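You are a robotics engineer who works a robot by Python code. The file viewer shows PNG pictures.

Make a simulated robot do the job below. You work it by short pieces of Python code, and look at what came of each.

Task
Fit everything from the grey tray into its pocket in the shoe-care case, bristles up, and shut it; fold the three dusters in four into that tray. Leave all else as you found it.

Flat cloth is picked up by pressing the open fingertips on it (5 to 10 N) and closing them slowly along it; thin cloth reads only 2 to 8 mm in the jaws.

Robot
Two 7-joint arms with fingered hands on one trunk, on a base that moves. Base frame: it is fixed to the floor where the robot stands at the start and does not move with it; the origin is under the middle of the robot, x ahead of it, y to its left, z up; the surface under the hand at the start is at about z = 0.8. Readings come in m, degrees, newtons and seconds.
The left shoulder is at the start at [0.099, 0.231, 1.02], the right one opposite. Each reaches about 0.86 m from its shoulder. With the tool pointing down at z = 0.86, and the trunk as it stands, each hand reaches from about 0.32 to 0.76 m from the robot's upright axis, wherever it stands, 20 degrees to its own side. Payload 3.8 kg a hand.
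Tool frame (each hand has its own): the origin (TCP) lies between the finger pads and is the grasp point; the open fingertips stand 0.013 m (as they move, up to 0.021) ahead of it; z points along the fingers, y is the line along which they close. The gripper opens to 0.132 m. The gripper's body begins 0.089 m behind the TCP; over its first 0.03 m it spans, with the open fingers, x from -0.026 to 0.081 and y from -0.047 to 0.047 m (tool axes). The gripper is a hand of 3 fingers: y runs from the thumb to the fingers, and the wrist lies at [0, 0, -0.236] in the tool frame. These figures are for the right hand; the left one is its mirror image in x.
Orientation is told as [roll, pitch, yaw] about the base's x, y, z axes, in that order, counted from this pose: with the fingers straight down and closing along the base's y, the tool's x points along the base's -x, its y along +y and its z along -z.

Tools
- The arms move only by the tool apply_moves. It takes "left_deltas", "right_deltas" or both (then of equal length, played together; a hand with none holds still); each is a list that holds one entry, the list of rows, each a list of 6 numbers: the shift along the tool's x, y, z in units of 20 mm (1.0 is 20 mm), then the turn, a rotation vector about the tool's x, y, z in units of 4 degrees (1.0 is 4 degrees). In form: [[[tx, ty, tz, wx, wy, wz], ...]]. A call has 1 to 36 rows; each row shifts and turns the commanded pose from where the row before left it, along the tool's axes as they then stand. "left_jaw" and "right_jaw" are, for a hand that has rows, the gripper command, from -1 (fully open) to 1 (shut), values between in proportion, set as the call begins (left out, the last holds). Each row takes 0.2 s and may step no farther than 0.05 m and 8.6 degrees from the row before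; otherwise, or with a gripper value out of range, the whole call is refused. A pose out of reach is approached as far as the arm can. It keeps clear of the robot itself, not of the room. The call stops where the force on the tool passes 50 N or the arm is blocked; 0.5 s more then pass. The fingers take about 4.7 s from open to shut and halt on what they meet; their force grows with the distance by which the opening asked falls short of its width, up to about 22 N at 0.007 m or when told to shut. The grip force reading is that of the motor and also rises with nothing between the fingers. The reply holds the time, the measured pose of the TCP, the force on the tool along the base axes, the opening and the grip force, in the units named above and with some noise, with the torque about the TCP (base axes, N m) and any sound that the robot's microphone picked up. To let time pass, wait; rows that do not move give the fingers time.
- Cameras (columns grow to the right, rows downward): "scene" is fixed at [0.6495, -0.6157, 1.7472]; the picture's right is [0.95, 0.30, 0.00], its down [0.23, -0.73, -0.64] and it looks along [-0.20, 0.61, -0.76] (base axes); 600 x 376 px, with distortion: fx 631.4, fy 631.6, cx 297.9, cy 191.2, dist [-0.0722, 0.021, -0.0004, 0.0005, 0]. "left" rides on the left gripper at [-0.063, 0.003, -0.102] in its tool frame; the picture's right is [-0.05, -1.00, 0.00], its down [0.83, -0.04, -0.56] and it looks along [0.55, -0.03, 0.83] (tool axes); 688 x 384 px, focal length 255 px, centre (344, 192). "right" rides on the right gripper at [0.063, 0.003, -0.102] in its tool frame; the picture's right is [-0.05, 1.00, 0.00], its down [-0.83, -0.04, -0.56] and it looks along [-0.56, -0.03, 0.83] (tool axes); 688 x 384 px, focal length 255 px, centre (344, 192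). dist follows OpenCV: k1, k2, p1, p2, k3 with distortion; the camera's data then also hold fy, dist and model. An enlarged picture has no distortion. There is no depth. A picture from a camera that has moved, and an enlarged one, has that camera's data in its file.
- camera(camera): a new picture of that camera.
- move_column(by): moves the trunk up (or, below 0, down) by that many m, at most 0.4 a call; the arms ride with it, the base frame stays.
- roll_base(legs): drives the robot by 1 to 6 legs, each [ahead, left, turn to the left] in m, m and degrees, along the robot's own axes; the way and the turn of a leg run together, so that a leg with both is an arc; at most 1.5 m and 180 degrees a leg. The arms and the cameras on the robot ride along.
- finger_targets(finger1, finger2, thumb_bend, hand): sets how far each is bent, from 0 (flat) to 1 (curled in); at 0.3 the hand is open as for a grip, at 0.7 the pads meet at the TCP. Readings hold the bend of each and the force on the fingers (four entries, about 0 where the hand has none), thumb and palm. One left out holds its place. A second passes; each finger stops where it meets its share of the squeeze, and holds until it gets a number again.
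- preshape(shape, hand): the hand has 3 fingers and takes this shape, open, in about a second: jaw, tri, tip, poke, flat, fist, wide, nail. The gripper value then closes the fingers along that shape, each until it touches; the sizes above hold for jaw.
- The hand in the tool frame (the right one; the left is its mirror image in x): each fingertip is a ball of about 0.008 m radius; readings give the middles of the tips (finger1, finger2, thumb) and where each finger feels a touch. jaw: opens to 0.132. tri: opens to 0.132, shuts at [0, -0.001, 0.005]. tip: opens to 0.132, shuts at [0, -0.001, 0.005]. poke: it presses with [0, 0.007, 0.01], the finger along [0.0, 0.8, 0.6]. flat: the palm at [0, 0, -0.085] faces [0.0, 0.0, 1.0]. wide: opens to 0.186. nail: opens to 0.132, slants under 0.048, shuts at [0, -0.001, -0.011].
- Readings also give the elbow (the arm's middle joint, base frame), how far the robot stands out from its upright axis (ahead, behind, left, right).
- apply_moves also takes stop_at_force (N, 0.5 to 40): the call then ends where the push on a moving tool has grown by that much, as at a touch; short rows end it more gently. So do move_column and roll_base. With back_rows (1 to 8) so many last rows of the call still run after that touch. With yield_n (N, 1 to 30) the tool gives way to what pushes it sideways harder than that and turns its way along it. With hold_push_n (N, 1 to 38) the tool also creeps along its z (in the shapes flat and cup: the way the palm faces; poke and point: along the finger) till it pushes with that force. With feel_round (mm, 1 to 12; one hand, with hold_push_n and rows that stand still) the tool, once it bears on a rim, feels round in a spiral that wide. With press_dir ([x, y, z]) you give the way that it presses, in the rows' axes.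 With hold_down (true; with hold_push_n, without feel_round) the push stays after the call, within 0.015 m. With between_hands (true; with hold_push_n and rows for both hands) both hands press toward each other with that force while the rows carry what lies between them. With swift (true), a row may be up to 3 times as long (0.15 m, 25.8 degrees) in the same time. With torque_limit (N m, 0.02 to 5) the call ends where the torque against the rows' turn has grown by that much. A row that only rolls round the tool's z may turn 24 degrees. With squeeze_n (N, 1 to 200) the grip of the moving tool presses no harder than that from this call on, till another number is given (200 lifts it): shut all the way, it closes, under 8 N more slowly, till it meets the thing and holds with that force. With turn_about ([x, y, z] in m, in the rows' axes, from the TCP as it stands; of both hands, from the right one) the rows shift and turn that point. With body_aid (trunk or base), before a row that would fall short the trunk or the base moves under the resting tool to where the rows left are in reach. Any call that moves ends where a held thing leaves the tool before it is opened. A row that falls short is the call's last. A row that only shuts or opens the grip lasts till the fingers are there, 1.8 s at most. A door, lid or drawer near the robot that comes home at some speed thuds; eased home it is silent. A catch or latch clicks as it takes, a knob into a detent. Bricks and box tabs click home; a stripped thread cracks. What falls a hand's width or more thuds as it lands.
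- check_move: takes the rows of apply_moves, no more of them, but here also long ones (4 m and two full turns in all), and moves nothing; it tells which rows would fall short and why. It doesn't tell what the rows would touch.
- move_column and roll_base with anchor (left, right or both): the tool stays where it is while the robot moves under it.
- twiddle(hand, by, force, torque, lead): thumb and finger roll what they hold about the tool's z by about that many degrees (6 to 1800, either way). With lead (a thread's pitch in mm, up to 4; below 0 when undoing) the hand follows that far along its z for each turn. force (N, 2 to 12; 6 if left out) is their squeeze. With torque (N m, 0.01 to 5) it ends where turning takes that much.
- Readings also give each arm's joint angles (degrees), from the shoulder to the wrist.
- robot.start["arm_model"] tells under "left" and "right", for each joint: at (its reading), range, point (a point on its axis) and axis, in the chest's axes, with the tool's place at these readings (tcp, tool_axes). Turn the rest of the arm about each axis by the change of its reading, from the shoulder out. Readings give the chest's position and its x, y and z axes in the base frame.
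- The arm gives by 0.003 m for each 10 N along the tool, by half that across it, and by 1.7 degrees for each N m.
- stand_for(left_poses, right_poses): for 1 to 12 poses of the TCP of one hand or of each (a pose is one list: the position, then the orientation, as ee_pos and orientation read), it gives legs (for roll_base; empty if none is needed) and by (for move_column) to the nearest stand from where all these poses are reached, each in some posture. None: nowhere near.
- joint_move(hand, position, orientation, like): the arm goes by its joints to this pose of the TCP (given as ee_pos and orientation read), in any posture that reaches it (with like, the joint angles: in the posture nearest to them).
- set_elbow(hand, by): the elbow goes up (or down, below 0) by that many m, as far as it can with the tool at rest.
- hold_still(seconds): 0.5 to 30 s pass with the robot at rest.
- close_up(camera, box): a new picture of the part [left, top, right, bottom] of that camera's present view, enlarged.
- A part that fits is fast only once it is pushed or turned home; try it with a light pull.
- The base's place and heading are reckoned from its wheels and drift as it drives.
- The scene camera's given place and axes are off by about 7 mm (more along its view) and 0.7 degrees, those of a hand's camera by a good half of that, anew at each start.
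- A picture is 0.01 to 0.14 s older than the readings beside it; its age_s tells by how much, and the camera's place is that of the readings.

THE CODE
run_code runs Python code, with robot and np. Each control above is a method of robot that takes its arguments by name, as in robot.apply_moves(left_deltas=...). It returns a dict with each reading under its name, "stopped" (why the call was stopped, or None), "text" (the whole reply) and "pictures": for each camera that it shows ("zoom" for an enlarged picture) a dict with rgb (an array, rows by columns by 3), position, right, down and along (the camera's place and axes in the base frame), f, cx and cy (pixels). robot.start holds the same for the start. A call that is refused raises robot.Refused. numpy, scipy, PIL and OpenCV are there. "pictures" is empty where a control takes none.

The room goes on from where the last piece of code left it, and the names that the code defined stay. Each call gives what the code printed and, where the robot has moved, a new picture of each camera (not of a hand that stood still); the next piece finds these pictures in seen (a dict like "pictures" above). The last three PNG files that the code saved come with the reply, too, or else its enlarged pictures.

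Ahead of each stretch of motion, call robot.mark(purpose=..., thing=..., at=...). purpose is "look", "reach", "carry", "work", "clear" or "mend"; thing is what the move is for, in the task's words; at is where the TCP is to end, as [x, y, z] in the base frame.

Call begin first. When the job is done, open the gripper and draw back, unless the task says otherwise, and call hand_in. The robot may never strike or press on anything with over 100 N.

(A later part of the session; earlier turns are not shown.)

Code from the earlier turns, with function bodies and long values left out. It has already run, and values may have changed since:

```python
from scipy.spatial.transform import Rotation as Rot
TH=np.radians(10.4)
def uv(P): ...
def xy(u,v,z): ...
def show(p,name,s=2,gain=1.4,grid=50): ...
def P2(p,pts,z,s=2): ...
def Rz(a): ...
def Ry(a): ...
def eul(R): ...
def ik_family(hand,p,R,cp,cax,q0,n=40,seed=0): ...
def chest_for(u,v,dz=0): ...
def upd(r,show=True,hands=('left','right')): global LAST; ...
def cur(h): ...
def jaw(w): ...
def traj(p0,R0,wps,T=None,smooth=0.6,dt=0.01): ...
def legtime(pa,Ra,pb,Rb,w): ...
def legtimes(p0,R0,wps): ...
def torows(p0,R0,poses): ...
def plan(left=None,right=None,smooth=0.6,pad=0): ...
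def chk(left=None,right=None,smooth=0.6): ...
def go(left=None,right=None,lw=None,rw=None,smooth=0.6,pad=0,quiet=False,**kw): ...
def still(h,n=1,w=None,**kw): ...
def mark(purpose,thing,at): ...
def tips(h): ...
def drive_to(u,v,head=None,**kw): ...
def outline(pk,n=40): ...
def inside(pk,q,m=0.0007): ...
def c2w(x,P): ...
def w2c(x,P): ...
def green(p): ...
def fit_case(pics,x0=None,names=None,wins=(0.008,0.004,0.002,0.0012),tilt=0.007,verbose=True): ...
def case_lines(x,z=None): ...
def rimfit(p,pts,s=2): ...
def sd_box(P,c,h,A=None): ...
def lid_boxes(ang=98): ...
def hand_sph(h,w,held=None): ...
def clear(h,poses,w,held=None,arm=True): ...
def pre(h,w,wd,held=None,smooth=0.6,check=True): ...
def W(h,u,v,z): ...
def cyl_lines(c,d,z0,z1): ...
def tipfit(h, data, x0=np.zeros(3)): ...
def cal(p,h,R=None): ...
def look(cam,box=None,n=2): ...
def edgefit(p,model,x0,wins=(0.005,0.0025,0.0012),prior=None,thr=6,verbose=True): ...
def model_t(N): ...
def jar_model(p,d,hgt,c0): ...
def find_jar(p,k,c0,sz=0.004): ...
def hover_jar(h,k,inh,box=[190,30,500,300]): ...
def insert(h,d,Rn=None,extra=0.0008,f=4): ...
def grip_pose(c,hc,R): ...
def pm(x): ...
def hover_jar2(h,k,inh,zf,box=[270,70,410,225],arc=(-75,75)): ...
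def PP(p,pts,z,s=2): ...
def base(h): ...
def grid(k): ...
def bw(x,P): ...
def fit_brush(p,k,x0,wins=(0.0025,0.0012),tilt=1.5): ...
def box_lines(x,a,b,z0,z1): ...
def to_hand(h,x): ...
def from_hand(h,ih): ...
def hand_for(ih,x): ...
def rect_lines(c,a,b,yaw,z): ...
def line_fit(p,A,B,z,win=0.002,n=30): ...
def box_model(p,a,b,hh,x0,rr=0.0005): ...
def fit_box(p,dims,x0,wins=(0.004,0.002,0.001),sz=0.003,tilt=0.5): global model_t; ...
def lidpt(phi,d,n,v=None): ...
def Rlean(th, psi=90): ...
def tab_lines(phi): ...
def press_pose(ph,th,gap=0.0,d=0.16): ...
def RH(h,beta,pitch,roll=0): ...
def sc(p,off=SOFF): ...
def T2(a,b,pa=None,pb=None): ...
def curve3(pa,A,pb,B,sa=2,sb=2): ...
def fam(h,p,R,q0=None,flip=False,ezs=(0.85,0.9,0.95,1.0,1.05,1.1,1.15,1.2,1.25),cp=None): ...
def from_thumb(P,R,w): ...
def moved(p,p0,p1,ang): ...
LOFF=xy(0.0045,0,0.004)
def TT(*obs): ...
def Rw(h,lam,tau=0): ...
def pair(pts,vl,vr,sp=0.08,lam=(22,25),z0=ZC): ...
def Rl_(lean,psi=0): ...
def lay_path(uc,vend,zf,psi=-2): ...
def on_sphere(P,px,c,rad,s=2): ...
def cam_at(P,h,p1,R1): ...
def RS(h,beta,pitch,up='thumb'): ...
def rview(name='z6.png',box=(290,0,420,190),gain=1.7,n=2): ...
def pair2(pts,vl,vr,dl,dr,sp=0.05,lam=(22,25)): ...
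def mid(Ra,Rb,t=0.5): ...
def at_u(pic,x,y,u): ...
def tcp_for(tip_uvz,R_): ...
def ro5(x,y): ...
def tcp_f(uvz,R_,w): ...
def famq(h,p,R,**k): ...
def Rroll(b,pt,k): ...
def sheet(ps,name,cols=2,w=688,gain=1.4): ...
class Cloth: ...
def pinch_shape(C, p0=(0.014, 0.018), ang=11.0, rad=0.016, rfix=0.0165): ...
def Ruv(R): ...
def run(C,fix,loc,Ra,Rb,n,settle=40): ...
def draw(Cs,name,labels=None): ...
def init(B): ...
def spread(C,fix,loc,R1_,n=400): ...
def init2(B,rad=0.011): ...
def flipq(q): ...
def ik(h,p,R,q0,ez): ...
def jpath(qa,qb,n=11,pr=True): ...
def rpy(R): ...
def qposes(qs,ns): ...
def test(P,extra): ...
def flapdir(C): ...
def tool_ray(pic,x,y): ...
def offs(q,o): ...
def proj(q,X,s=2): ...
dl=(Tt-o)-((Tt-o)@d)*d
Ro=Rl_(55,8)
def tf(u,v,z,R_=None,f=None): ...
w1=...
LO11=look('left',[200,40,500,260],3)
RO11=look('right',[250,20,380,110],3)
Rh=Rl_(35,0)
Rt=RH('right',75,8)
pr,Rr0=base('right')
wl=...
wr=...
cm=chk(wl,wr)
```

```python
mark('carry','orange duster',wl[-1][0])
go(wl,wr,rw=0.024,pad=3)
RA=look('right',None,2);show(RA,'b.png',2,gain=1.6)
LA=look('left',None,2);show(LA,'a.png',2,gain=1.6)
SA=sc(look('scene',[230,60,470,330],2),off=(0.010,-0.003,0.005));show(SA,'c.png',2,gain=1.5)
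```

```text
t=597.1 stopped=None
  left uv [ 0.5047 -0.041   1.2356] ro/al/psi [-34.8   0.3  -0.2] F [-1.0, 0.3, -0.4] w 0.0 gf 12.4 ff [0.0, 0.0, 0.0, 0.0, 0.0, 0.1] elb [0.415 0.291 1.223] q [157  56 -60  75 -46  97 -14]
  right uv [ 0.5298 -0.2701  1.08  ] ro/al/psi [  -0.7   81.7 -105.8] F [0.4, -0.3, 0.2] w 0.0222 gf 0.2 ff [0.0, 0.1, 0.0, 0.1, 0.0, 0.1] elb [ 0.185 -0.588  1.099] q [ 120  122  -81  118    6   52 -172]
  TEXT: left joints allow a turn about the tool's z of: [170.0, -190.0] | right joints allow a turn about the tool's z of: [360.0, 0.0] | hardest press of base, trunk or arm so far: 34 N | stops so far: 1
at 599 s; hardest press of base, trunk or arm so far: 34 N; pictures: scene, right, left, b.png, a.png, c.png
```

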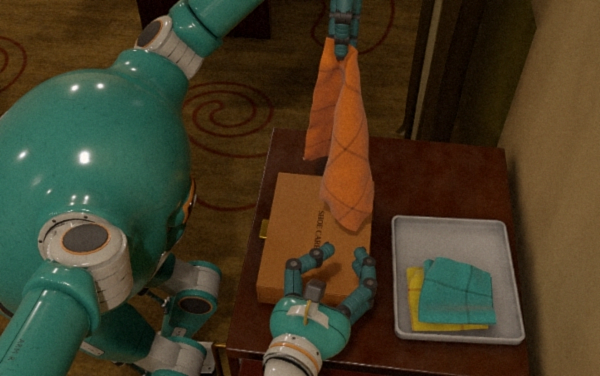

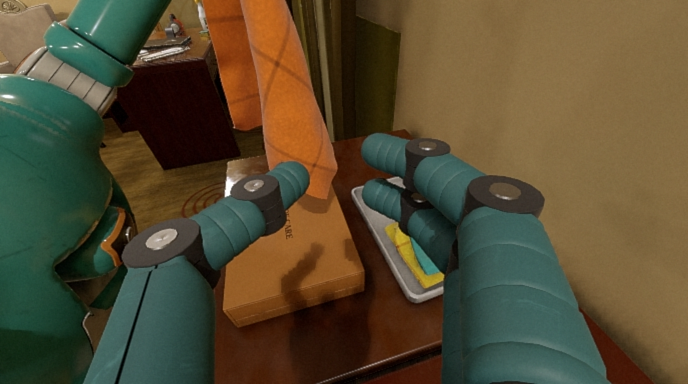

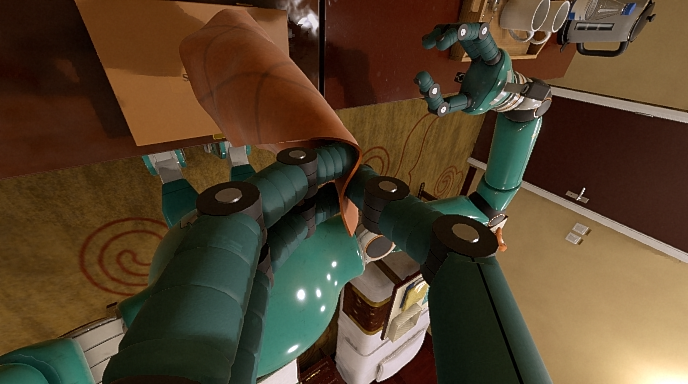

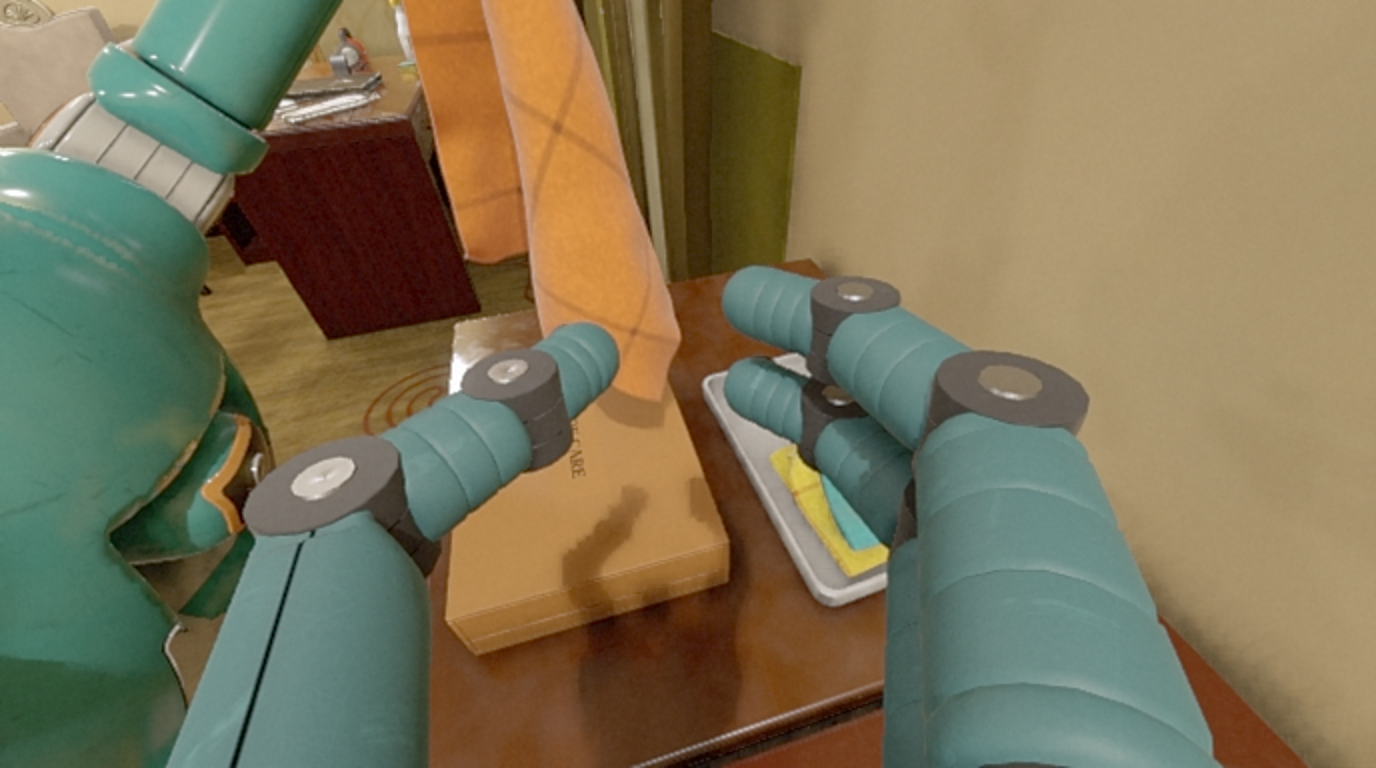

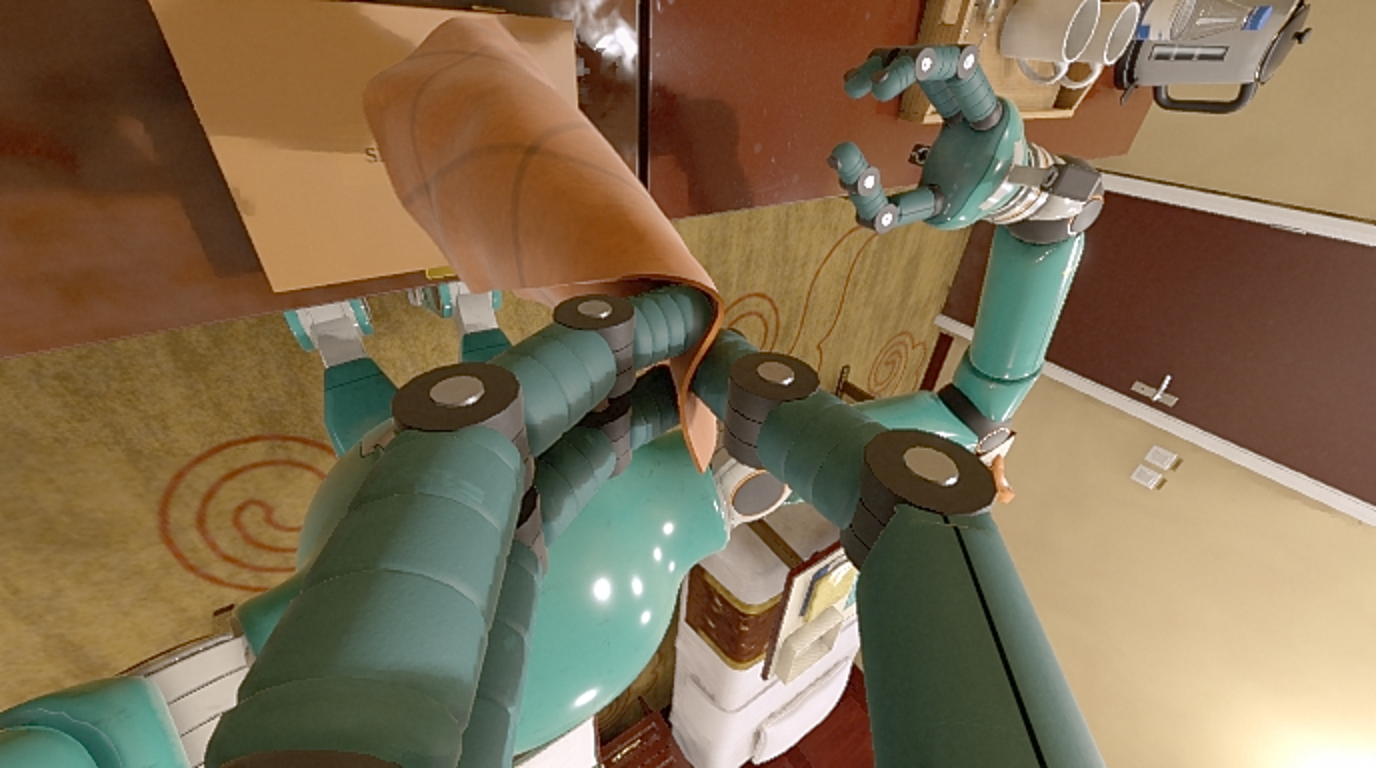

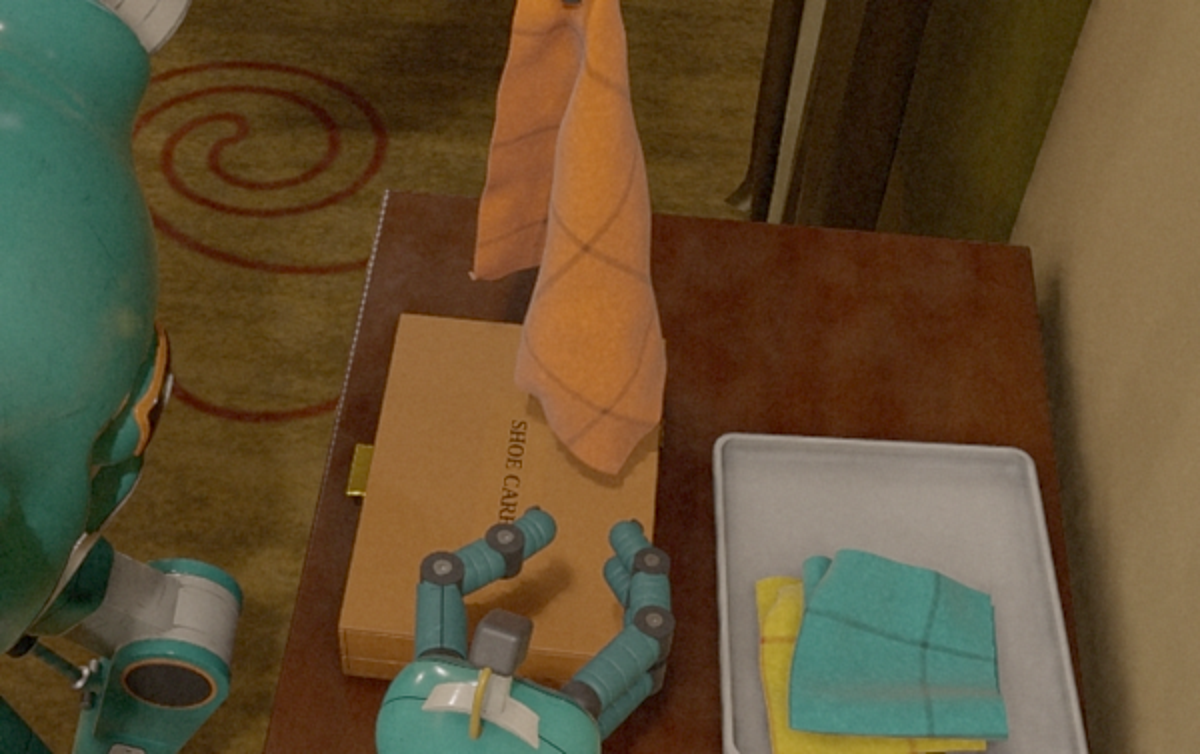

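```python
SA2=sc(look('scene',[270,10,420,240],3),off=(0.010,-0.003,0.005));show(SA2,'c.png',2,gain=1.5)
LA2=look('left',[160,0,400,200],3);show(LA2,'a.png',2,gain=1.6)
RA2=look('right',[170,0,400,210],3);show(RA2,'b.png',2,gain=1.4)
```

```text
at 600 s; hardest press of base, trunk or arm so far: 34 N; pictures: c.png, a.png, b.png
```

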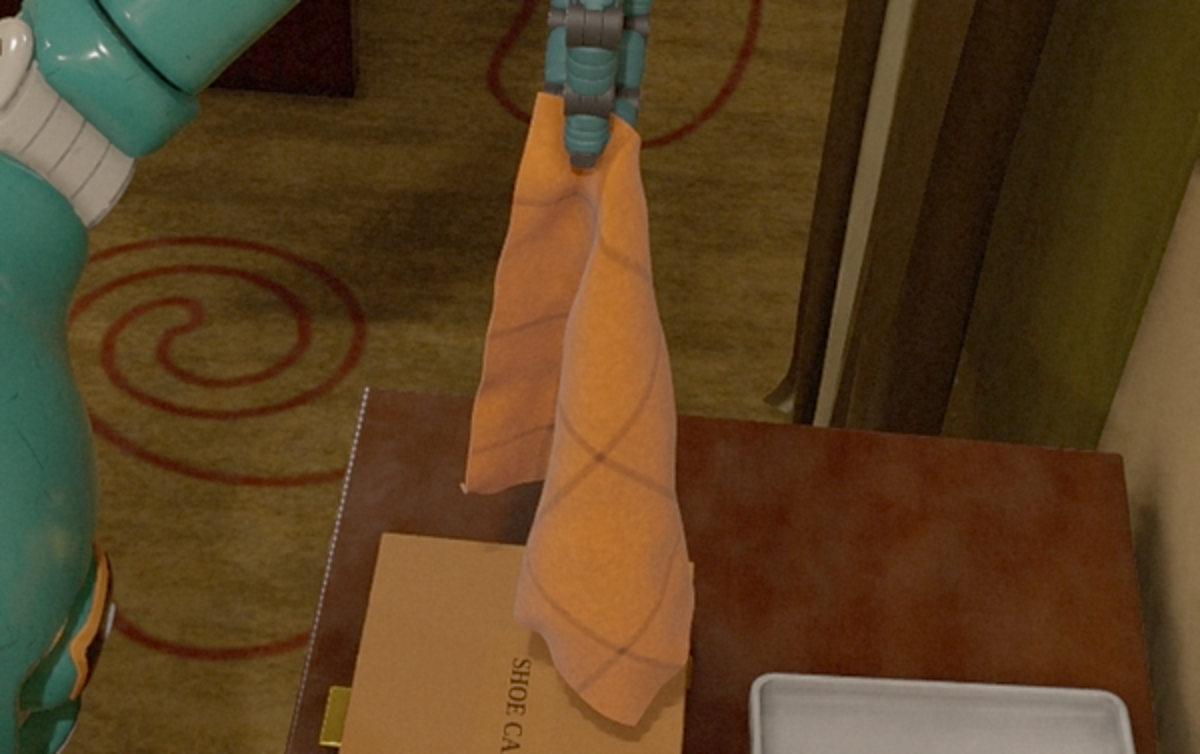

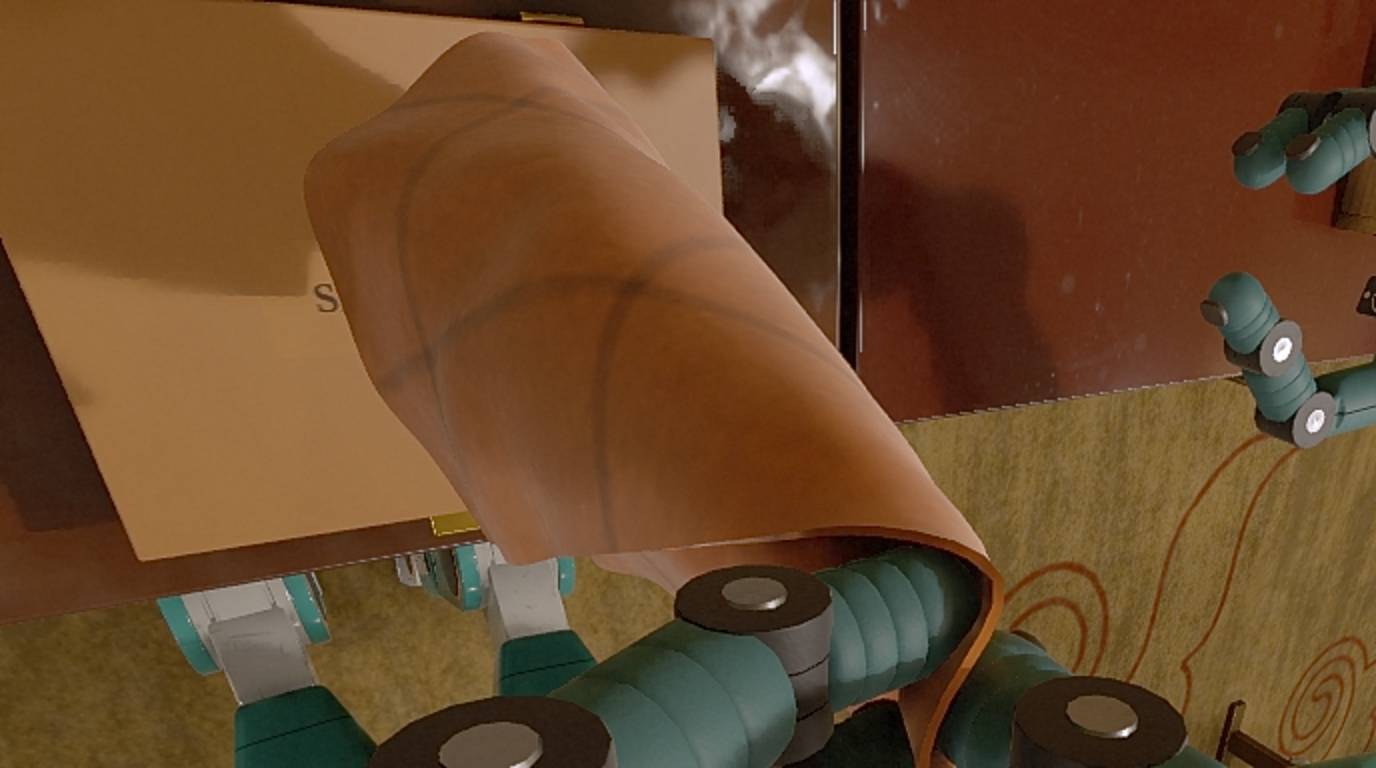

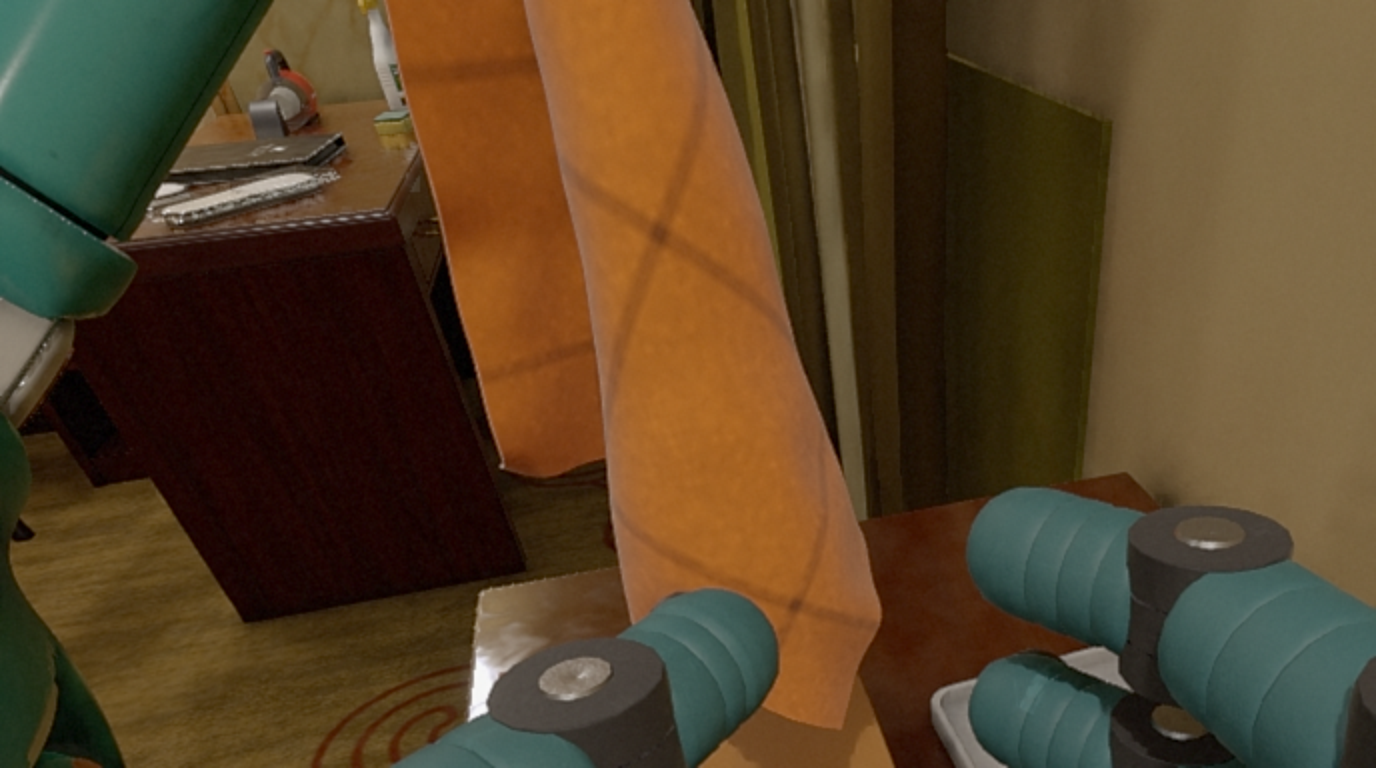

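```python
p,R=cur('left')
RA2l=offs(RA2,LOFF)
print('B corner',TT((SA2,463,487),(RA2l,501,466)),TT((SA2,463,487),(RA2l,501,466),(LA2,595,562)))
print('B stripe',TT((SA2,472,452),(RA2l,482,378)))
print('B mid',TT((SA2,487,337),(RA2l,403,70)))
print('centre',TT((SA2,600,457),(RA2l,659,234)))
print('low cross',TT((SA2,622,652),(RA2l,795,606),(LA2,520,102)))
print('bottom',TT((SA2,634,725),(RA2l,842,728)))
print('B lower edge',curve3(SA2,[(463,487),(480,493),(510,487),(545,480)],RA2l,[(530,476),(565,472),(603,460)]))
for z in (1.0,1.02): print('A corner',P2(LA2,[(510,563),(482,535),(440,460),(380,392),(305,185)],z).round(3).tolist())
for pos,hd,pt in [((0.505,0.02,1.24),-90,55),((0.505,0.02,1.24),-90,45),((0.567,0.066,1.12),-90,25),((0.50,0.066,1.03),-90,25),((0.43,0.066,0.96),-90,25)]:
    print(pos,hd,pt);print(famq('left',xy(*pos),RH('left',hd,pt,180)),end='')
T_=Rz(np.degrees(TH));print('final');print(famq('left',xy(0.52,0.066,0.893),T_@Ry(35)@T_.T@RH('left',-90,25,180)),end='')
```

```text
B corner (array([ 0.4566, -0.0382,  1.0121]), [0.0016, 0.0016], array([0.0469, 0.1299, 0.1822])) (array([ 0.4544, -0.0598,  1.0303]), [0.0071, 0.0096, 0.0125], array([0.0492, 0.1017, 0.1796]))
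B stripe (array([ 0.4618, -0.045 ,  1.0446]), [0.0014, 0.0014], array([0.0419, 0.1057, 0.1594]))
B mid (array([ 0.4694, -0.0506,  1.1252]), [0.0003, 0.0003], array([0.0346, 0.0551, 0.0963]))
centre (array([ 0.5238, -0.0817,  1.0877]), [0.0011, 0.0011], array([-0.02  ,  0.051 ,  0.1446]))
low cross (array([ 0.5476, -0.0817,  0.9564]), [0.0055, 0.0062, 0.0087], array([-0.0446,  0.1259,  0.2522]))
bottom (array([ 0.5528, -0.0946,  0.9088]), [0.001, 0.001], array([-0.05  ,  0.1425,  0.2987]))
B lower edge [[ 0.4616 -0.0304  1.0027  0.      0.51  ]
 [ 0.473  -0.0263  1.      0.      1.51  ]
 [ 0.4865 -0.0197  0.9989  0.      2.38  ]]
A corner [[0.432, -0.044, 1.0], [0.443, -0.037, 1.0], [0.468, -0.03, 1.0], [0.489, -0.019, 1.0], [0.539, -0.014, 1.0]]
A corner [[0.441, -0.04, 1.02], [0.451, -0.034, 1.02], [0.474, -0.027, 1.02], [0.494, -0.017, 1.02], [0.541, -0.012, 1.02]]
(0.505, 0.02, 1.24) -90 55
    [142  52 -29  76 -61 115  84] [0.45 0.29 1.17]
    [151  61 -50  76 -49 105  77] [0.42 0.32 1.2 ]
    [170  67 -85  77 -32  94  64] [0.36 0.34 1.25]
(0.505, 0.02, 1.24) -90 45
    [132  47 -11  82 -68 115  90] [0.48 0.28 1.12]
    [137  59 -29  83 -55 103  83] [0.45 0.33 1.15]
    [154  71 -63  84 -37  89  70] [0.39 0.37 1.2 ]
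    [170  74 -88  84 -26  83  61] [0.35 0.37 1.23]
(0.567, 0.066, 1.12) -90 25
    [ 95  51   5  99 -67  97  74] [0.46 0.35 0.95]
    [ 96  69 -13  99 -52  80  64] [0.42 0.42 1.  ]
    [104  81 -31  99 -38  71  54] [0.38 0.44 1.05]
    [123  89 -59 100 -25  64  43] [0.35 0.45 1.1 ]
    [153  91 -98 101 -12  60  31] [0.33 0.45 1.15]
    [ 170   89 -120  100   -4   59   23] [0.32 0.44 1.18]
(0.5, 0.066, 1.03) -90 25
    [ 76  43  17 121 -70  98  80] [0.42 0.35 0.85]
    [ 72  62   7 121 -60  80  71] [0.38 0.43 0.9 ]
    [ 71  75  -1 121 -50  68  63] [0.35 0.47 0.95]
    [ 73  86 -10 121 -40  60  53] [0.32 0.48 1.  ]
    [ 82  96 -26 122 -29  53  43] [0.3  0.49 1.05]
    [123 103 -74 123 -18  49  30] [0.29 0.49 1.1 ]
    [ 170  102 -127  123  -12   47   21] [0.28 0.48 1.13]
(0.43, 0.066, 0.96) -90 25
    [104 113 -67 141 -14  38  18] [0.23 0.5  1.1 ]
    [ 49 122 -15 138   6  38   0] [0.22 0.48 1.15]
    [ 40 133 -12 137  24  41 -19] [0.22 0.44 1.2 ]
    [ 33 147 -13 137  41  49 -36] [0.23 0.39 1.25]
final
    [ 60  59  -8 108 -53  80  72] [0.35 0.43 0.85]
    [ 64  69 -20 109 -43  71  64] [0.35 0.45 0.9 ]
    [ 71  78 -34 109 -33  64  55] [0.35 0.47 0.95]
    [ 85  85 -54 110 -22  60  44] [0.35 0.47 1.  ]
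    [107  89 -83 110 -11  57  33] [0.35 0.46 1.05]
    [ 133   87 -116  110    2   56   20] [0.36 0.45 1.1 ]
    [ 153   80 -143  109   17   58    5] [0.38 0.41 1.15]
at 600 s; hardest press of base, trunk or arm so far: 34 N; pictures: none, as the robot has not moved
```

```python
def ang(Ra,Rb): return np.degrees(np.linalg.norm(Rot.from_matrix(Ra.T@Rb).as_rotvec()))
Rh2=Rl_(42,0)@Rz(-60)
print(ang(Rh2,RH('left',-90,48,180)),ang(Rh2,Rh),'camera side',np.round(uv(-Rh2[:,0]),2))
Rt2=RH('right',78,5)
wl=[(xy(0.55,0.025,1.26),Rh2,0.05,25)]
wr=[(xy(0.53,-0.15,1.085),Rt2,0.06,25)]
print(famq('right',wr[0][0],Rt2));print(famq('left',wl[0][0],Rh2))
cm=chk(wl,wr)
if cm['text'].startswith('every row'):
    mark('reach','orange duster (second corner)',wr[-1][0])
    go(wl,wr,pad=4)
    RB=look('right',None,2);show(RB,'b.png',2,gain=1.6)
    LB=look('left',None,2);show(LB,'a.png',2,gain=1.6)
    SB=sc(look('scene',[280,0,450,230],3),off=(0.010,-0.003,0.005));show(SB,'c.png',2,gain=1.5)
```

```text
30.000000000000018 60.36917286800586 camera side [ 0.5   0.64 -0.58]
    [  65   53   17  126  -70   66 -101] [ 0.38 -0.49  0.85]
    [  60   68   11  126  -59   52 -109] [ 0.34 -0.55  0.9 ]
    [  57   80    7  125  -46   42 -120] [ 0.31 -0.57  0.95]
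    [  56   90    2  125  -30   35 -134] [ 0.29 -0.59  1.  ]
    [  57  100   -5  125   -9   31 -153] [ 0.27 -0.59  1.05]
    [ 113  109  -69  128    9   31 -172] [ 0.26 -0.58  1.1 ]

    [141  50 -25  65 -67 115  46] [0.46 0.28 1.17]
    [151  60 -52  66 -49 103  38] [0.42 0.32 1.2 ]
    [170  65 -91  66 -27  93  24] [0.37 0.33 1.25]

15 rows: every row is in reach
left fingertips at the last pose, as now bent (base frame): [[0.539, 0.13, 1.248], [0.528, 0.112, 1.26], [0.543, 0.12, 1.259]]
right fingertips at the last pose, as now bent (base frame): [[0.568, -0.046, 1.097], [0.568, -0.047, 1.073], [0.527, -0.047, 1.085]]
t=603.7 stopped=None
  left uv [0.5496 0.0254 1.2595] ro/al/psi [-24.4  35.2  52.2] F [-1.1, 0.0, -0.8] w 0.0 gf 13.1 ff [0.1, 0.1, 0.0, 0.0, 0.0, 0.1] elb [0.395 0.327 1.223] q [159  64 -70  66 -38  98  32]
  right uv [ 0.5293 -0.1494  1.0855] ro/al/psi [   0.6   85.4 -101.1] F [0.2, -0.4, 0.3] w 0.0222 gf 0.1 ff [0.0, 0.0, 0.1, 0.1, 0.1, 0.0] elb [ 0.26  -0.58   1.098] q [ 120  109  -76  128   10   31 -173]
  TEXT: left joints allow a turn about the tool's z of: [210.0, -140.0] | right joints allow a turn about the tool's z of: [340.0, 0.0] | hardest press of base, trunk or arm so far: 34 N | stops so far: 1
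at 605 s; hardest press of base, trunk or arm so far: 34 N; pictures: scene, right, left, b.png, a.png, c.png
```

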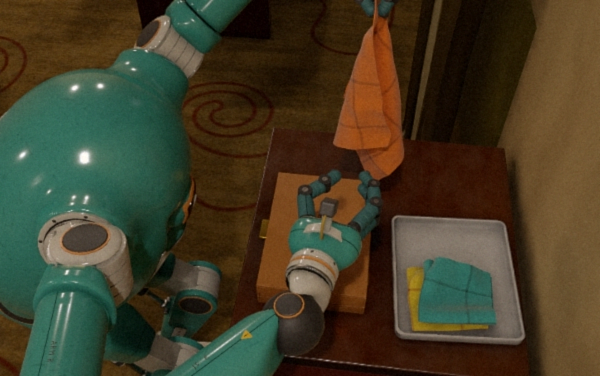

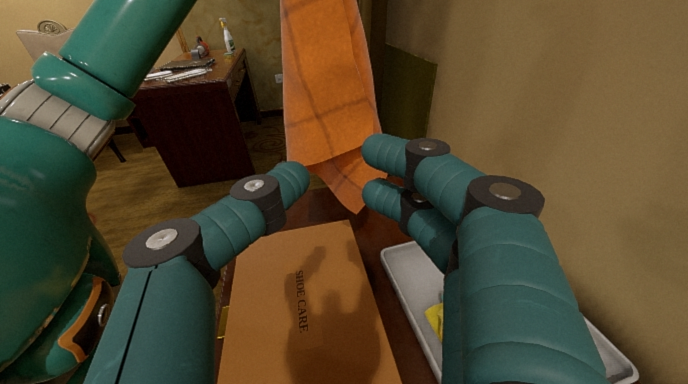

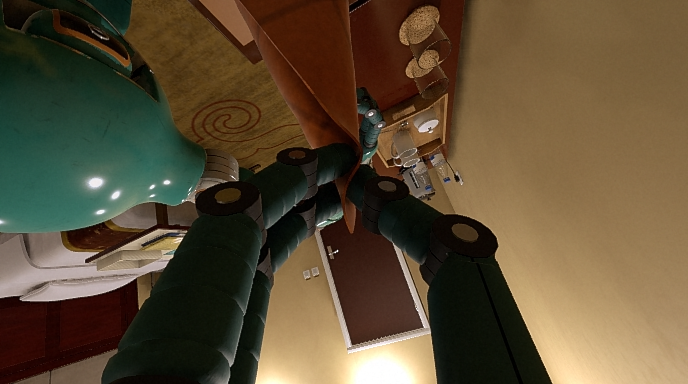

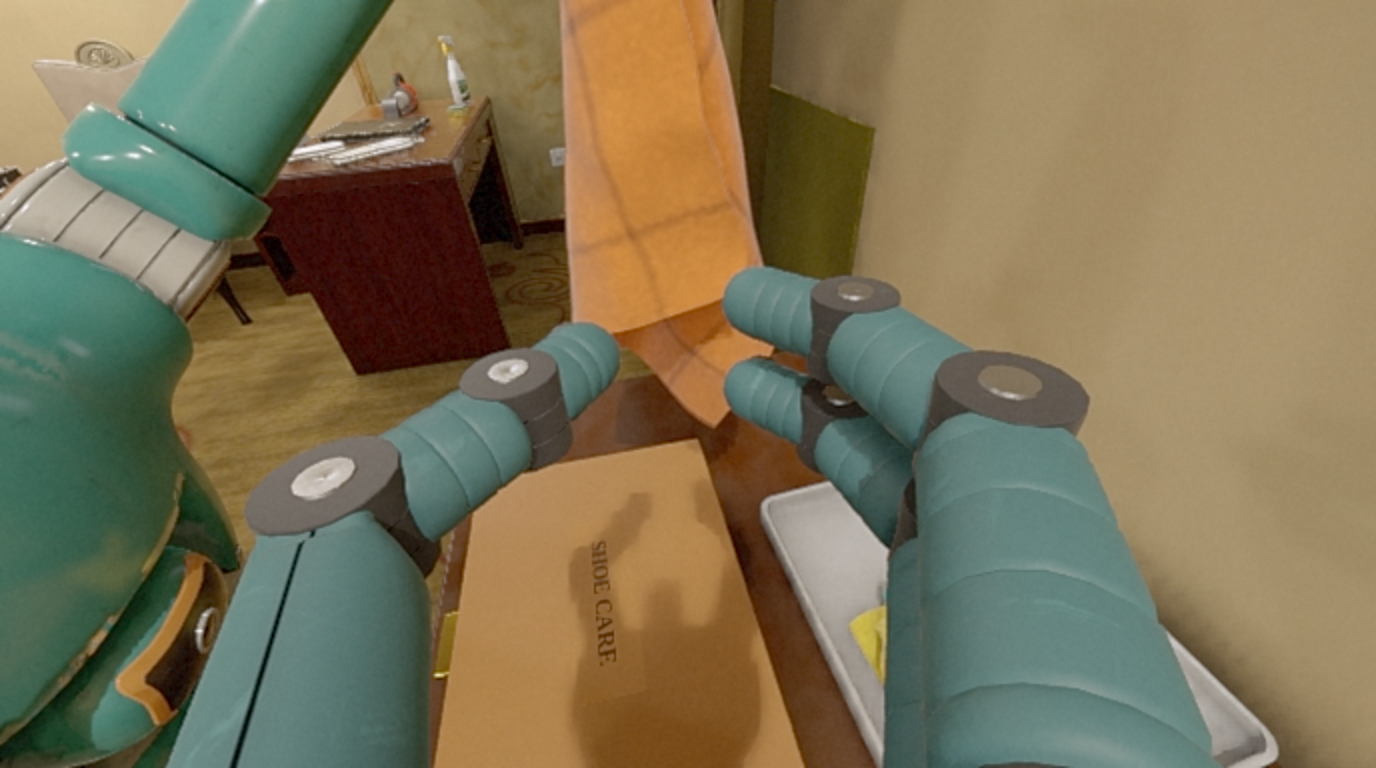

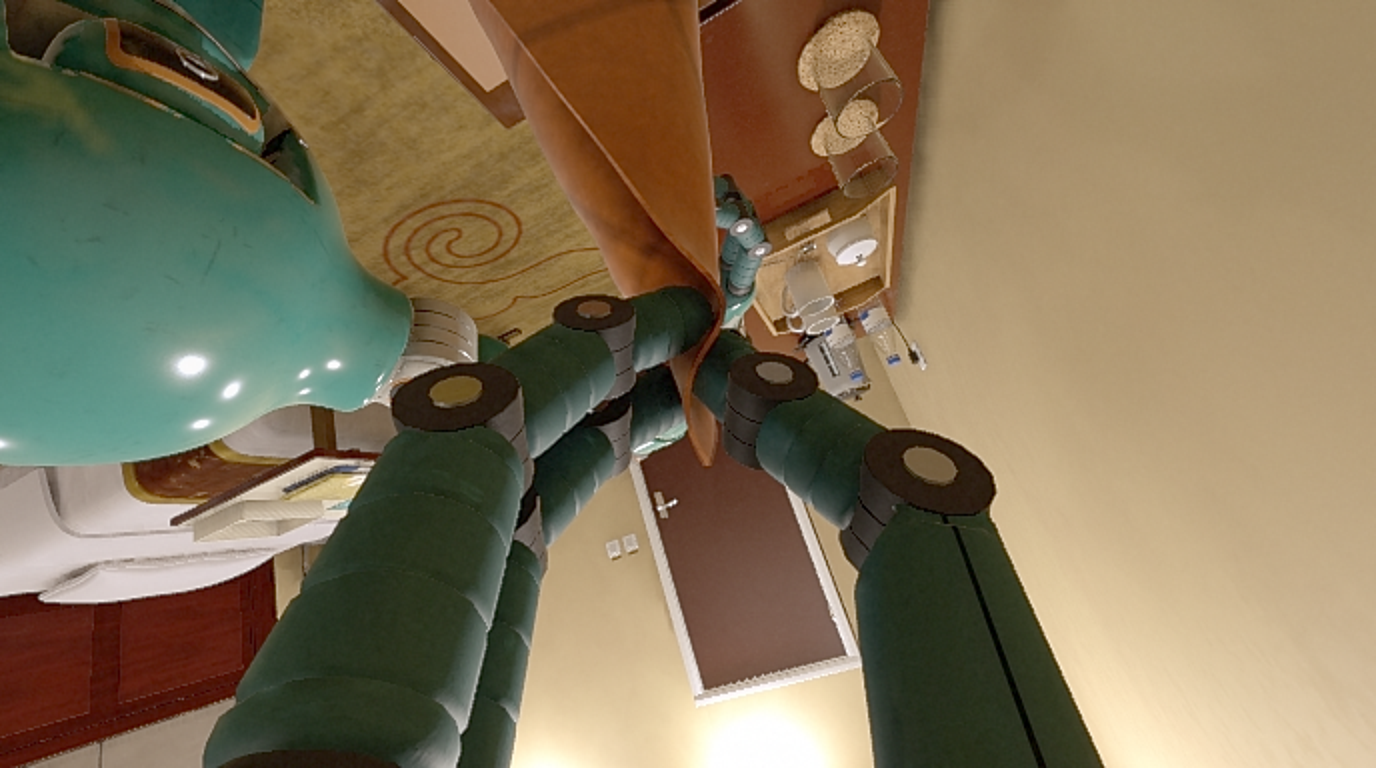

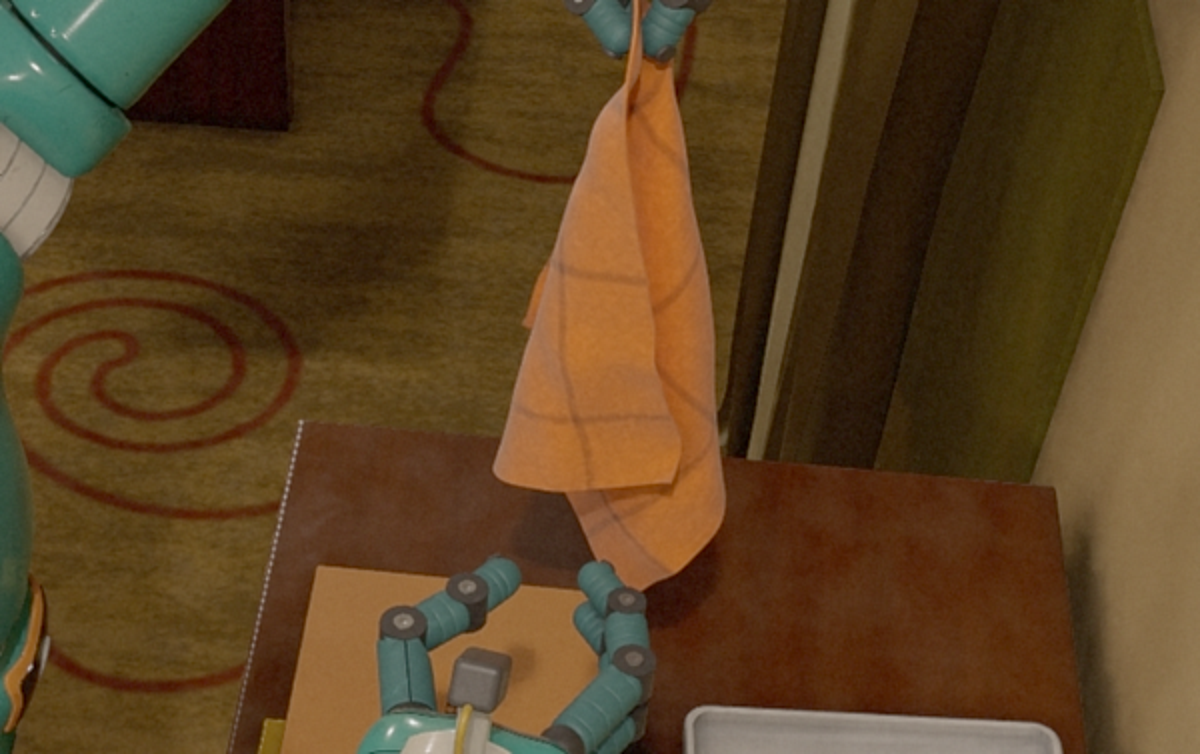

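```python
RB2=look('right',[250,0,440,215],4);show(RB2,'b.png',2,gain=1.3)
SB2=sc(look('scene',[320,80,420,185],4),off=(0.010,-0.003,0.005));show(SB2,'c.png',2,gain=1.5)
```

```text
at 609 s; hardest press of base, trunk or arm so far: 34 N; pictures: b.png, c.png
```

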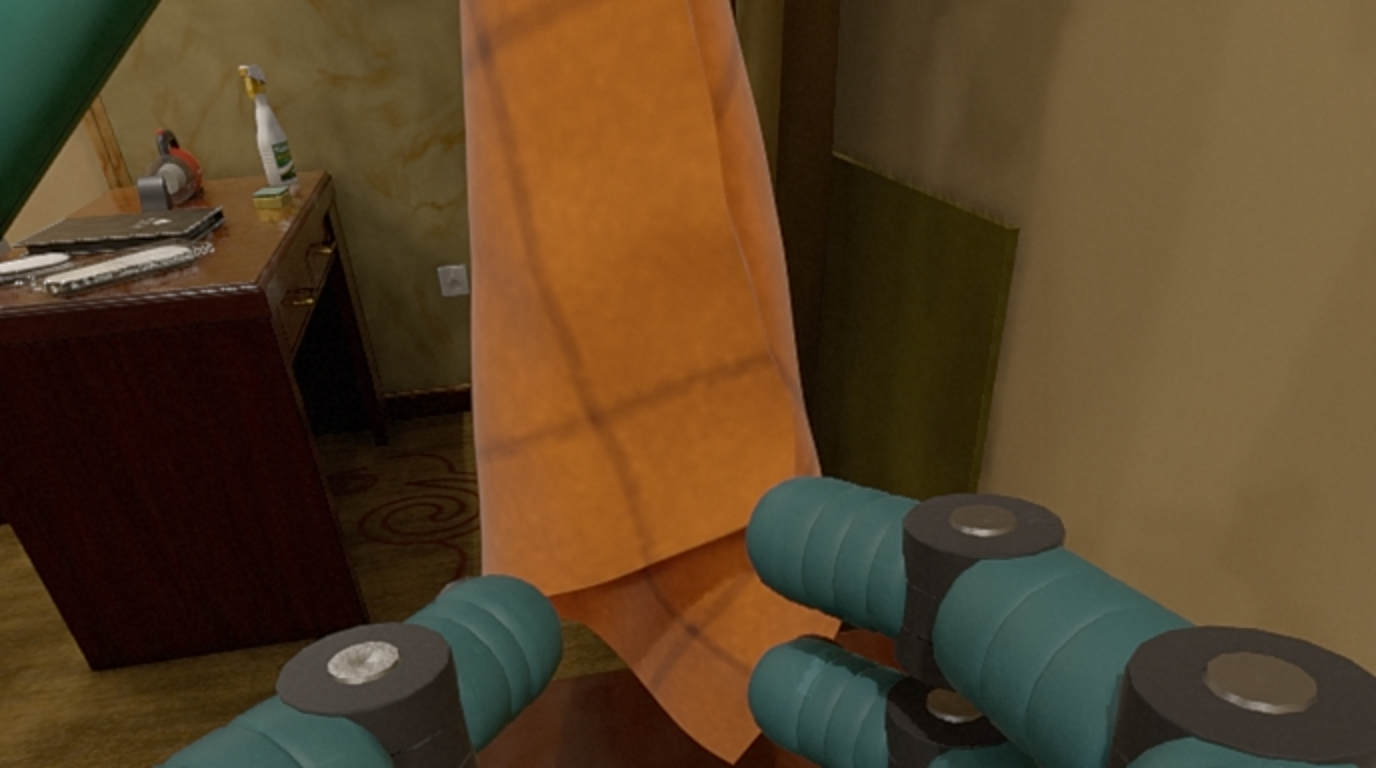

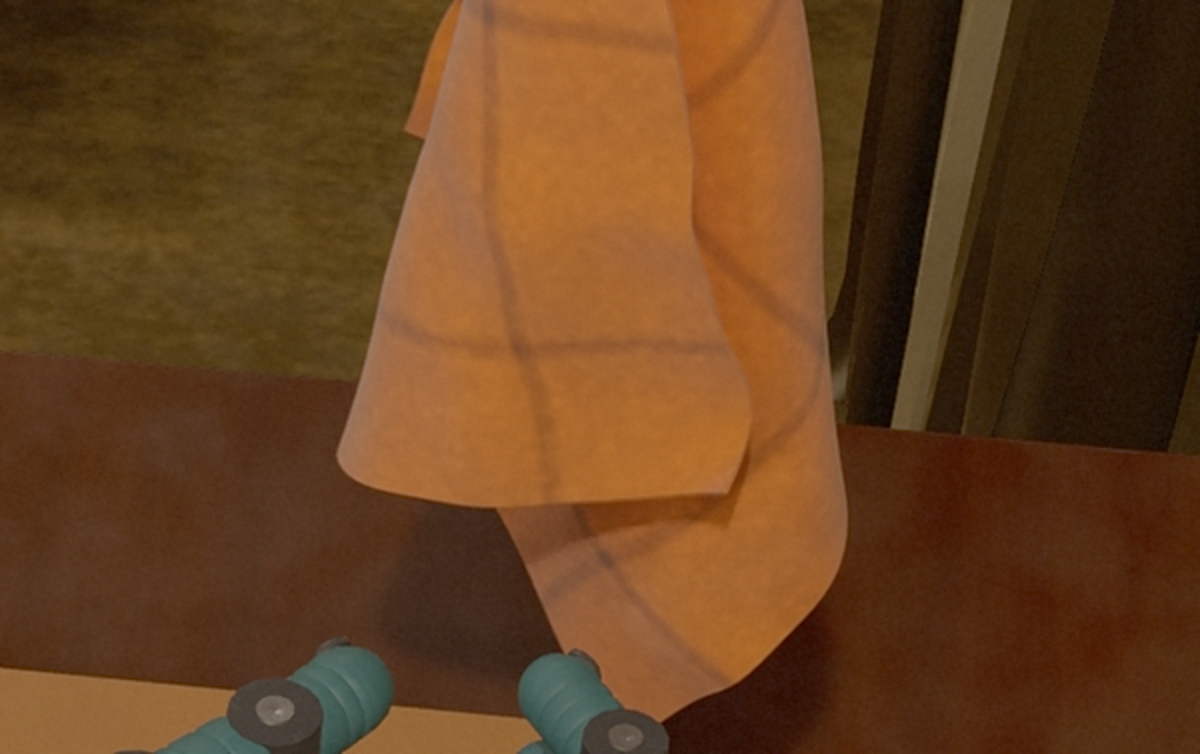

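```python
p,R=cur('right')
SB2r=offs(SB2,-LOFF)
for nm,a,b in [('cross',(521,348),(596,419)),('edge stripe',(728,350),(772,358)),('lower edge stripe',(552,502),(648,566)),('upper cross',(490,17),(485,46)),('bottom cross',(606,560),(692,631)),('stripe left',(385,315),(482,455))]:
    print(nm,TT((SB2r,*a),(RB2,*b)))
print('edge',curve3(SB2r,[(670,0),(690,130),(695,240),(728,350),(750,410),(742,460),(728,492)],RB2,[(700,50),(718,150),(738,240),(772,358),(793,420),(796,470)]))
print('lower edge',curve3(SB2r,[(340,460),(370,487),(440,501),(500,507),(552,502),(640,497),(728,492)],RB2,[(560,596),(610,582),(648,566),(700,545),(745,528)]))
print('body silhouettes',curve3(SB2r,[(803,0),(822,180),(828,330),(838,430),(848,520)],RB2,[(745,60),(775,200),(800,370),(820,470)]))
```

```text
cross (array([ 0.5373, -0.0136,  1.0624]), [0.0004, 0.0004], array([-0.0122, -0.0197,  0.1361]))
edge stripe (array([ 0.5814, -0.0225,  1.0757]), [0.0, 0.0], array([0.0011, 0.0252, 0.1352]))
lower edge stripe (array([ 0.5475, -0.0149,  1.0173]), [0.0007, 0.0007], array([-0.0571, -0.0095,  0.1404]))
upper cross (array([0.524 , 0.0003, 1.1419]), [0.0005, 0.0005], array([ 0.0679, -0.0355,  0.1405]))
bottom cross (array([0.5627, 0.0066, 0.977 ]), [0.0001, 0.0001], array([-0.0953,  0.0009,  0.1678]))
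stripe left (array([0.5063, 0.0081, 1.0478]), [0.0007, 0.0007], array([-0.0255, -0.0545,  0.1521]))
edge [[ 0.5661 -0.0206  1.1396  0.0001  0.84  ]
 [ 0.569  -0.0222  1.1217  0.0001  1.48  ]
 [ 0.5725 -0.0247  1.104   0.0001  2.14  ]
 [ 0.5814 -0.0228  1.0758  0.0001  3.02  ]
 [ 0.5876 -0.0214  1.0585  0.0001  3.95  ]
 [ 0.5877 -0.0246  1.0458  0.0001  4.97  ]]
lower edge [[ 0.5205 -0.0094  1.0086  0.0001  1.84  ]
 [ 0.5353 -0.0158  1.0147  0.0001  2.89  ]
 [ 0.5465 -0.0174  1.0191  0.0001  3.86  ]
 [ 0.5616 -0.0194  1.0245  0.      4.7   ]
 [ 0.5747 -0.02    1.028   0.0001  5.4   ]]
body silhouettes [[0.5883 0.0242 1.1338 0.0016 0.    ]
 [0.5956 0.0245 1.1019 0.0002 0.64  ]
 [0.6038 0.0234 1.0548 0.     1.69  ]
 [0.6099 0.0188 1.0232 0.0001 2.71  ]]
at 609 s; hardest press of base, trunk or arm so far: 34 N; pictures: none, as the robot has not moved
```

```python
for hd in (120,130,140):
    for pos in [(0.572,-0.02,1.05),(0.545,-0.03,1.04)]:
        print(hd,pos);print(famq('right',xy(*pos),RH('right',hd,5)),end='')
for yw in (-15,-25):
    for pos in [(0.55,0.025,1.26),(0.53,0.025,1.25)]:
        print('left',yw,pos);print(famq('left',xy(*pos),Rz(yw)@Rh2),end='')
```

```text
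120 (0.572, -0.02, 1.05)
    [  91   22    3   80  -65  100 -132] [ 0.48 -0.29  0.87]
    [  93   36  -16   81  -48   87 -141] [ 0.48 -0.36  0.9 ]
    [  99   48  -36   81  -30   78 -152] [ 0.48 -0.4   0.95]
    [ 108   56  -54   81  -15   73 -163] [ 0.48 -0.42  1.  ]
    [ 116   60  -69   82   -4   72 -172] [ 0.47 -0.43  1.04]
120 (0.545, -0.03, 1.04)
    [  87   25    0   89  -60   95 -130] [ 0.47 -0.32  0.85]
    [  90   43  -22   89  -41   80 -143] [ 0.47 -0.4   0.9 ]
    [  96   54  -38   90  -26   73 -154] [ 0.47 -0.43  0.95]
    [ 106   61  -55   90  -13   69 -165] [ 0.46 -0.45  1.  ]
    [ 113   64  -67   90   -4   68 -172] [ 0.46 -0.45  1.03]
130 (0.572, -0.02, 1.05)
    [  97   23   -3   68  -57  106 -140] [ 0.49 -0.29  0.9 ]
    [ 102   40  -32   69  -32   93 -154] [ 0.5  -0.35  0.95]
    [ 111   48  -54   69  -15   87 -165] [ 0.49 -0.38  1.  ]
    [ 117   51  -68   69   -5   86 -172] [ 0.49 -0.39  1.03]
130 (0.545, -0.03, 1.04)
    [  92   15    9   78  -65  112 -131] [ 0.48 -0.26  0.86]
    [  94   35  -18   78  -42   94 -144] [ 0.49 -0.35  0.9 ]
    [ 100   47  -38   79  -26   86 -156] [ 0.49 -0.39  0.95]
    [ 109   54  -57   79  -12   82 -167] [ 0.48 -0.41  1.  ]
    [ 114   56  -66   79   -6   82 -172] [ 0.48 -0.41  1.02]
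140 (0.572, -0.02, 1.05)
    [ 106   28  -21   54  -41  110 -152] [ 0.51 -0.29  0.95]
    [ 113   39  -51   55  -17  103 -165] [ 0.51 -0.33  1.  ]
    [ 119   42  -66   55   -7  101 -172] [ 0.51 -0.34  1.03]
140 (0.545, -0.03, 1.04)
    [  97   22   -6   67  -50  112 -141] [ 0.49 -0.28  0.9 ]
    [ 103   38  -35   67  -28  100 -156] [ 0.5  -0.34  0.95]
    [ 112   46  -57   68  -12   96 -168] [ 0.5  -0.37  1.  ]
left -15 (0.55, 0.025, 1.26)
    [150  53 -48  53 -47 113  24] [0.44 0.28 1.2 ]
    [168  58 -92  53 -20 104   9] [0.39 0.29 1.25]
left -15 (0.53, 0.025, 1.25)
    [142  51 -33  62 -54 115  33] [0.45 0.28 1.17]
    [151  59 -56  63 -40 107  25] [0.42 0.31 1.2 ]
    [170  63 -95  63 -18  99  10] [0.37 0.32 1.25]
left -25 (0.55, 0.025, 1.26)
    [166  52 -94  42 -16 113  -1] [0.4  0.26 1.25]
left -25 (0.53, 0.025, 1.25)
    [150  54 -53  54 -39 114  17] [0.44 0.28 1.2 ]
    [168  58 -95  55 -15 107   1] [0.39 0.29 1.25]
at 609 s; hardest press of base, trunk or arm so far: 34 N; pictures: none, as the robot has not moved
```

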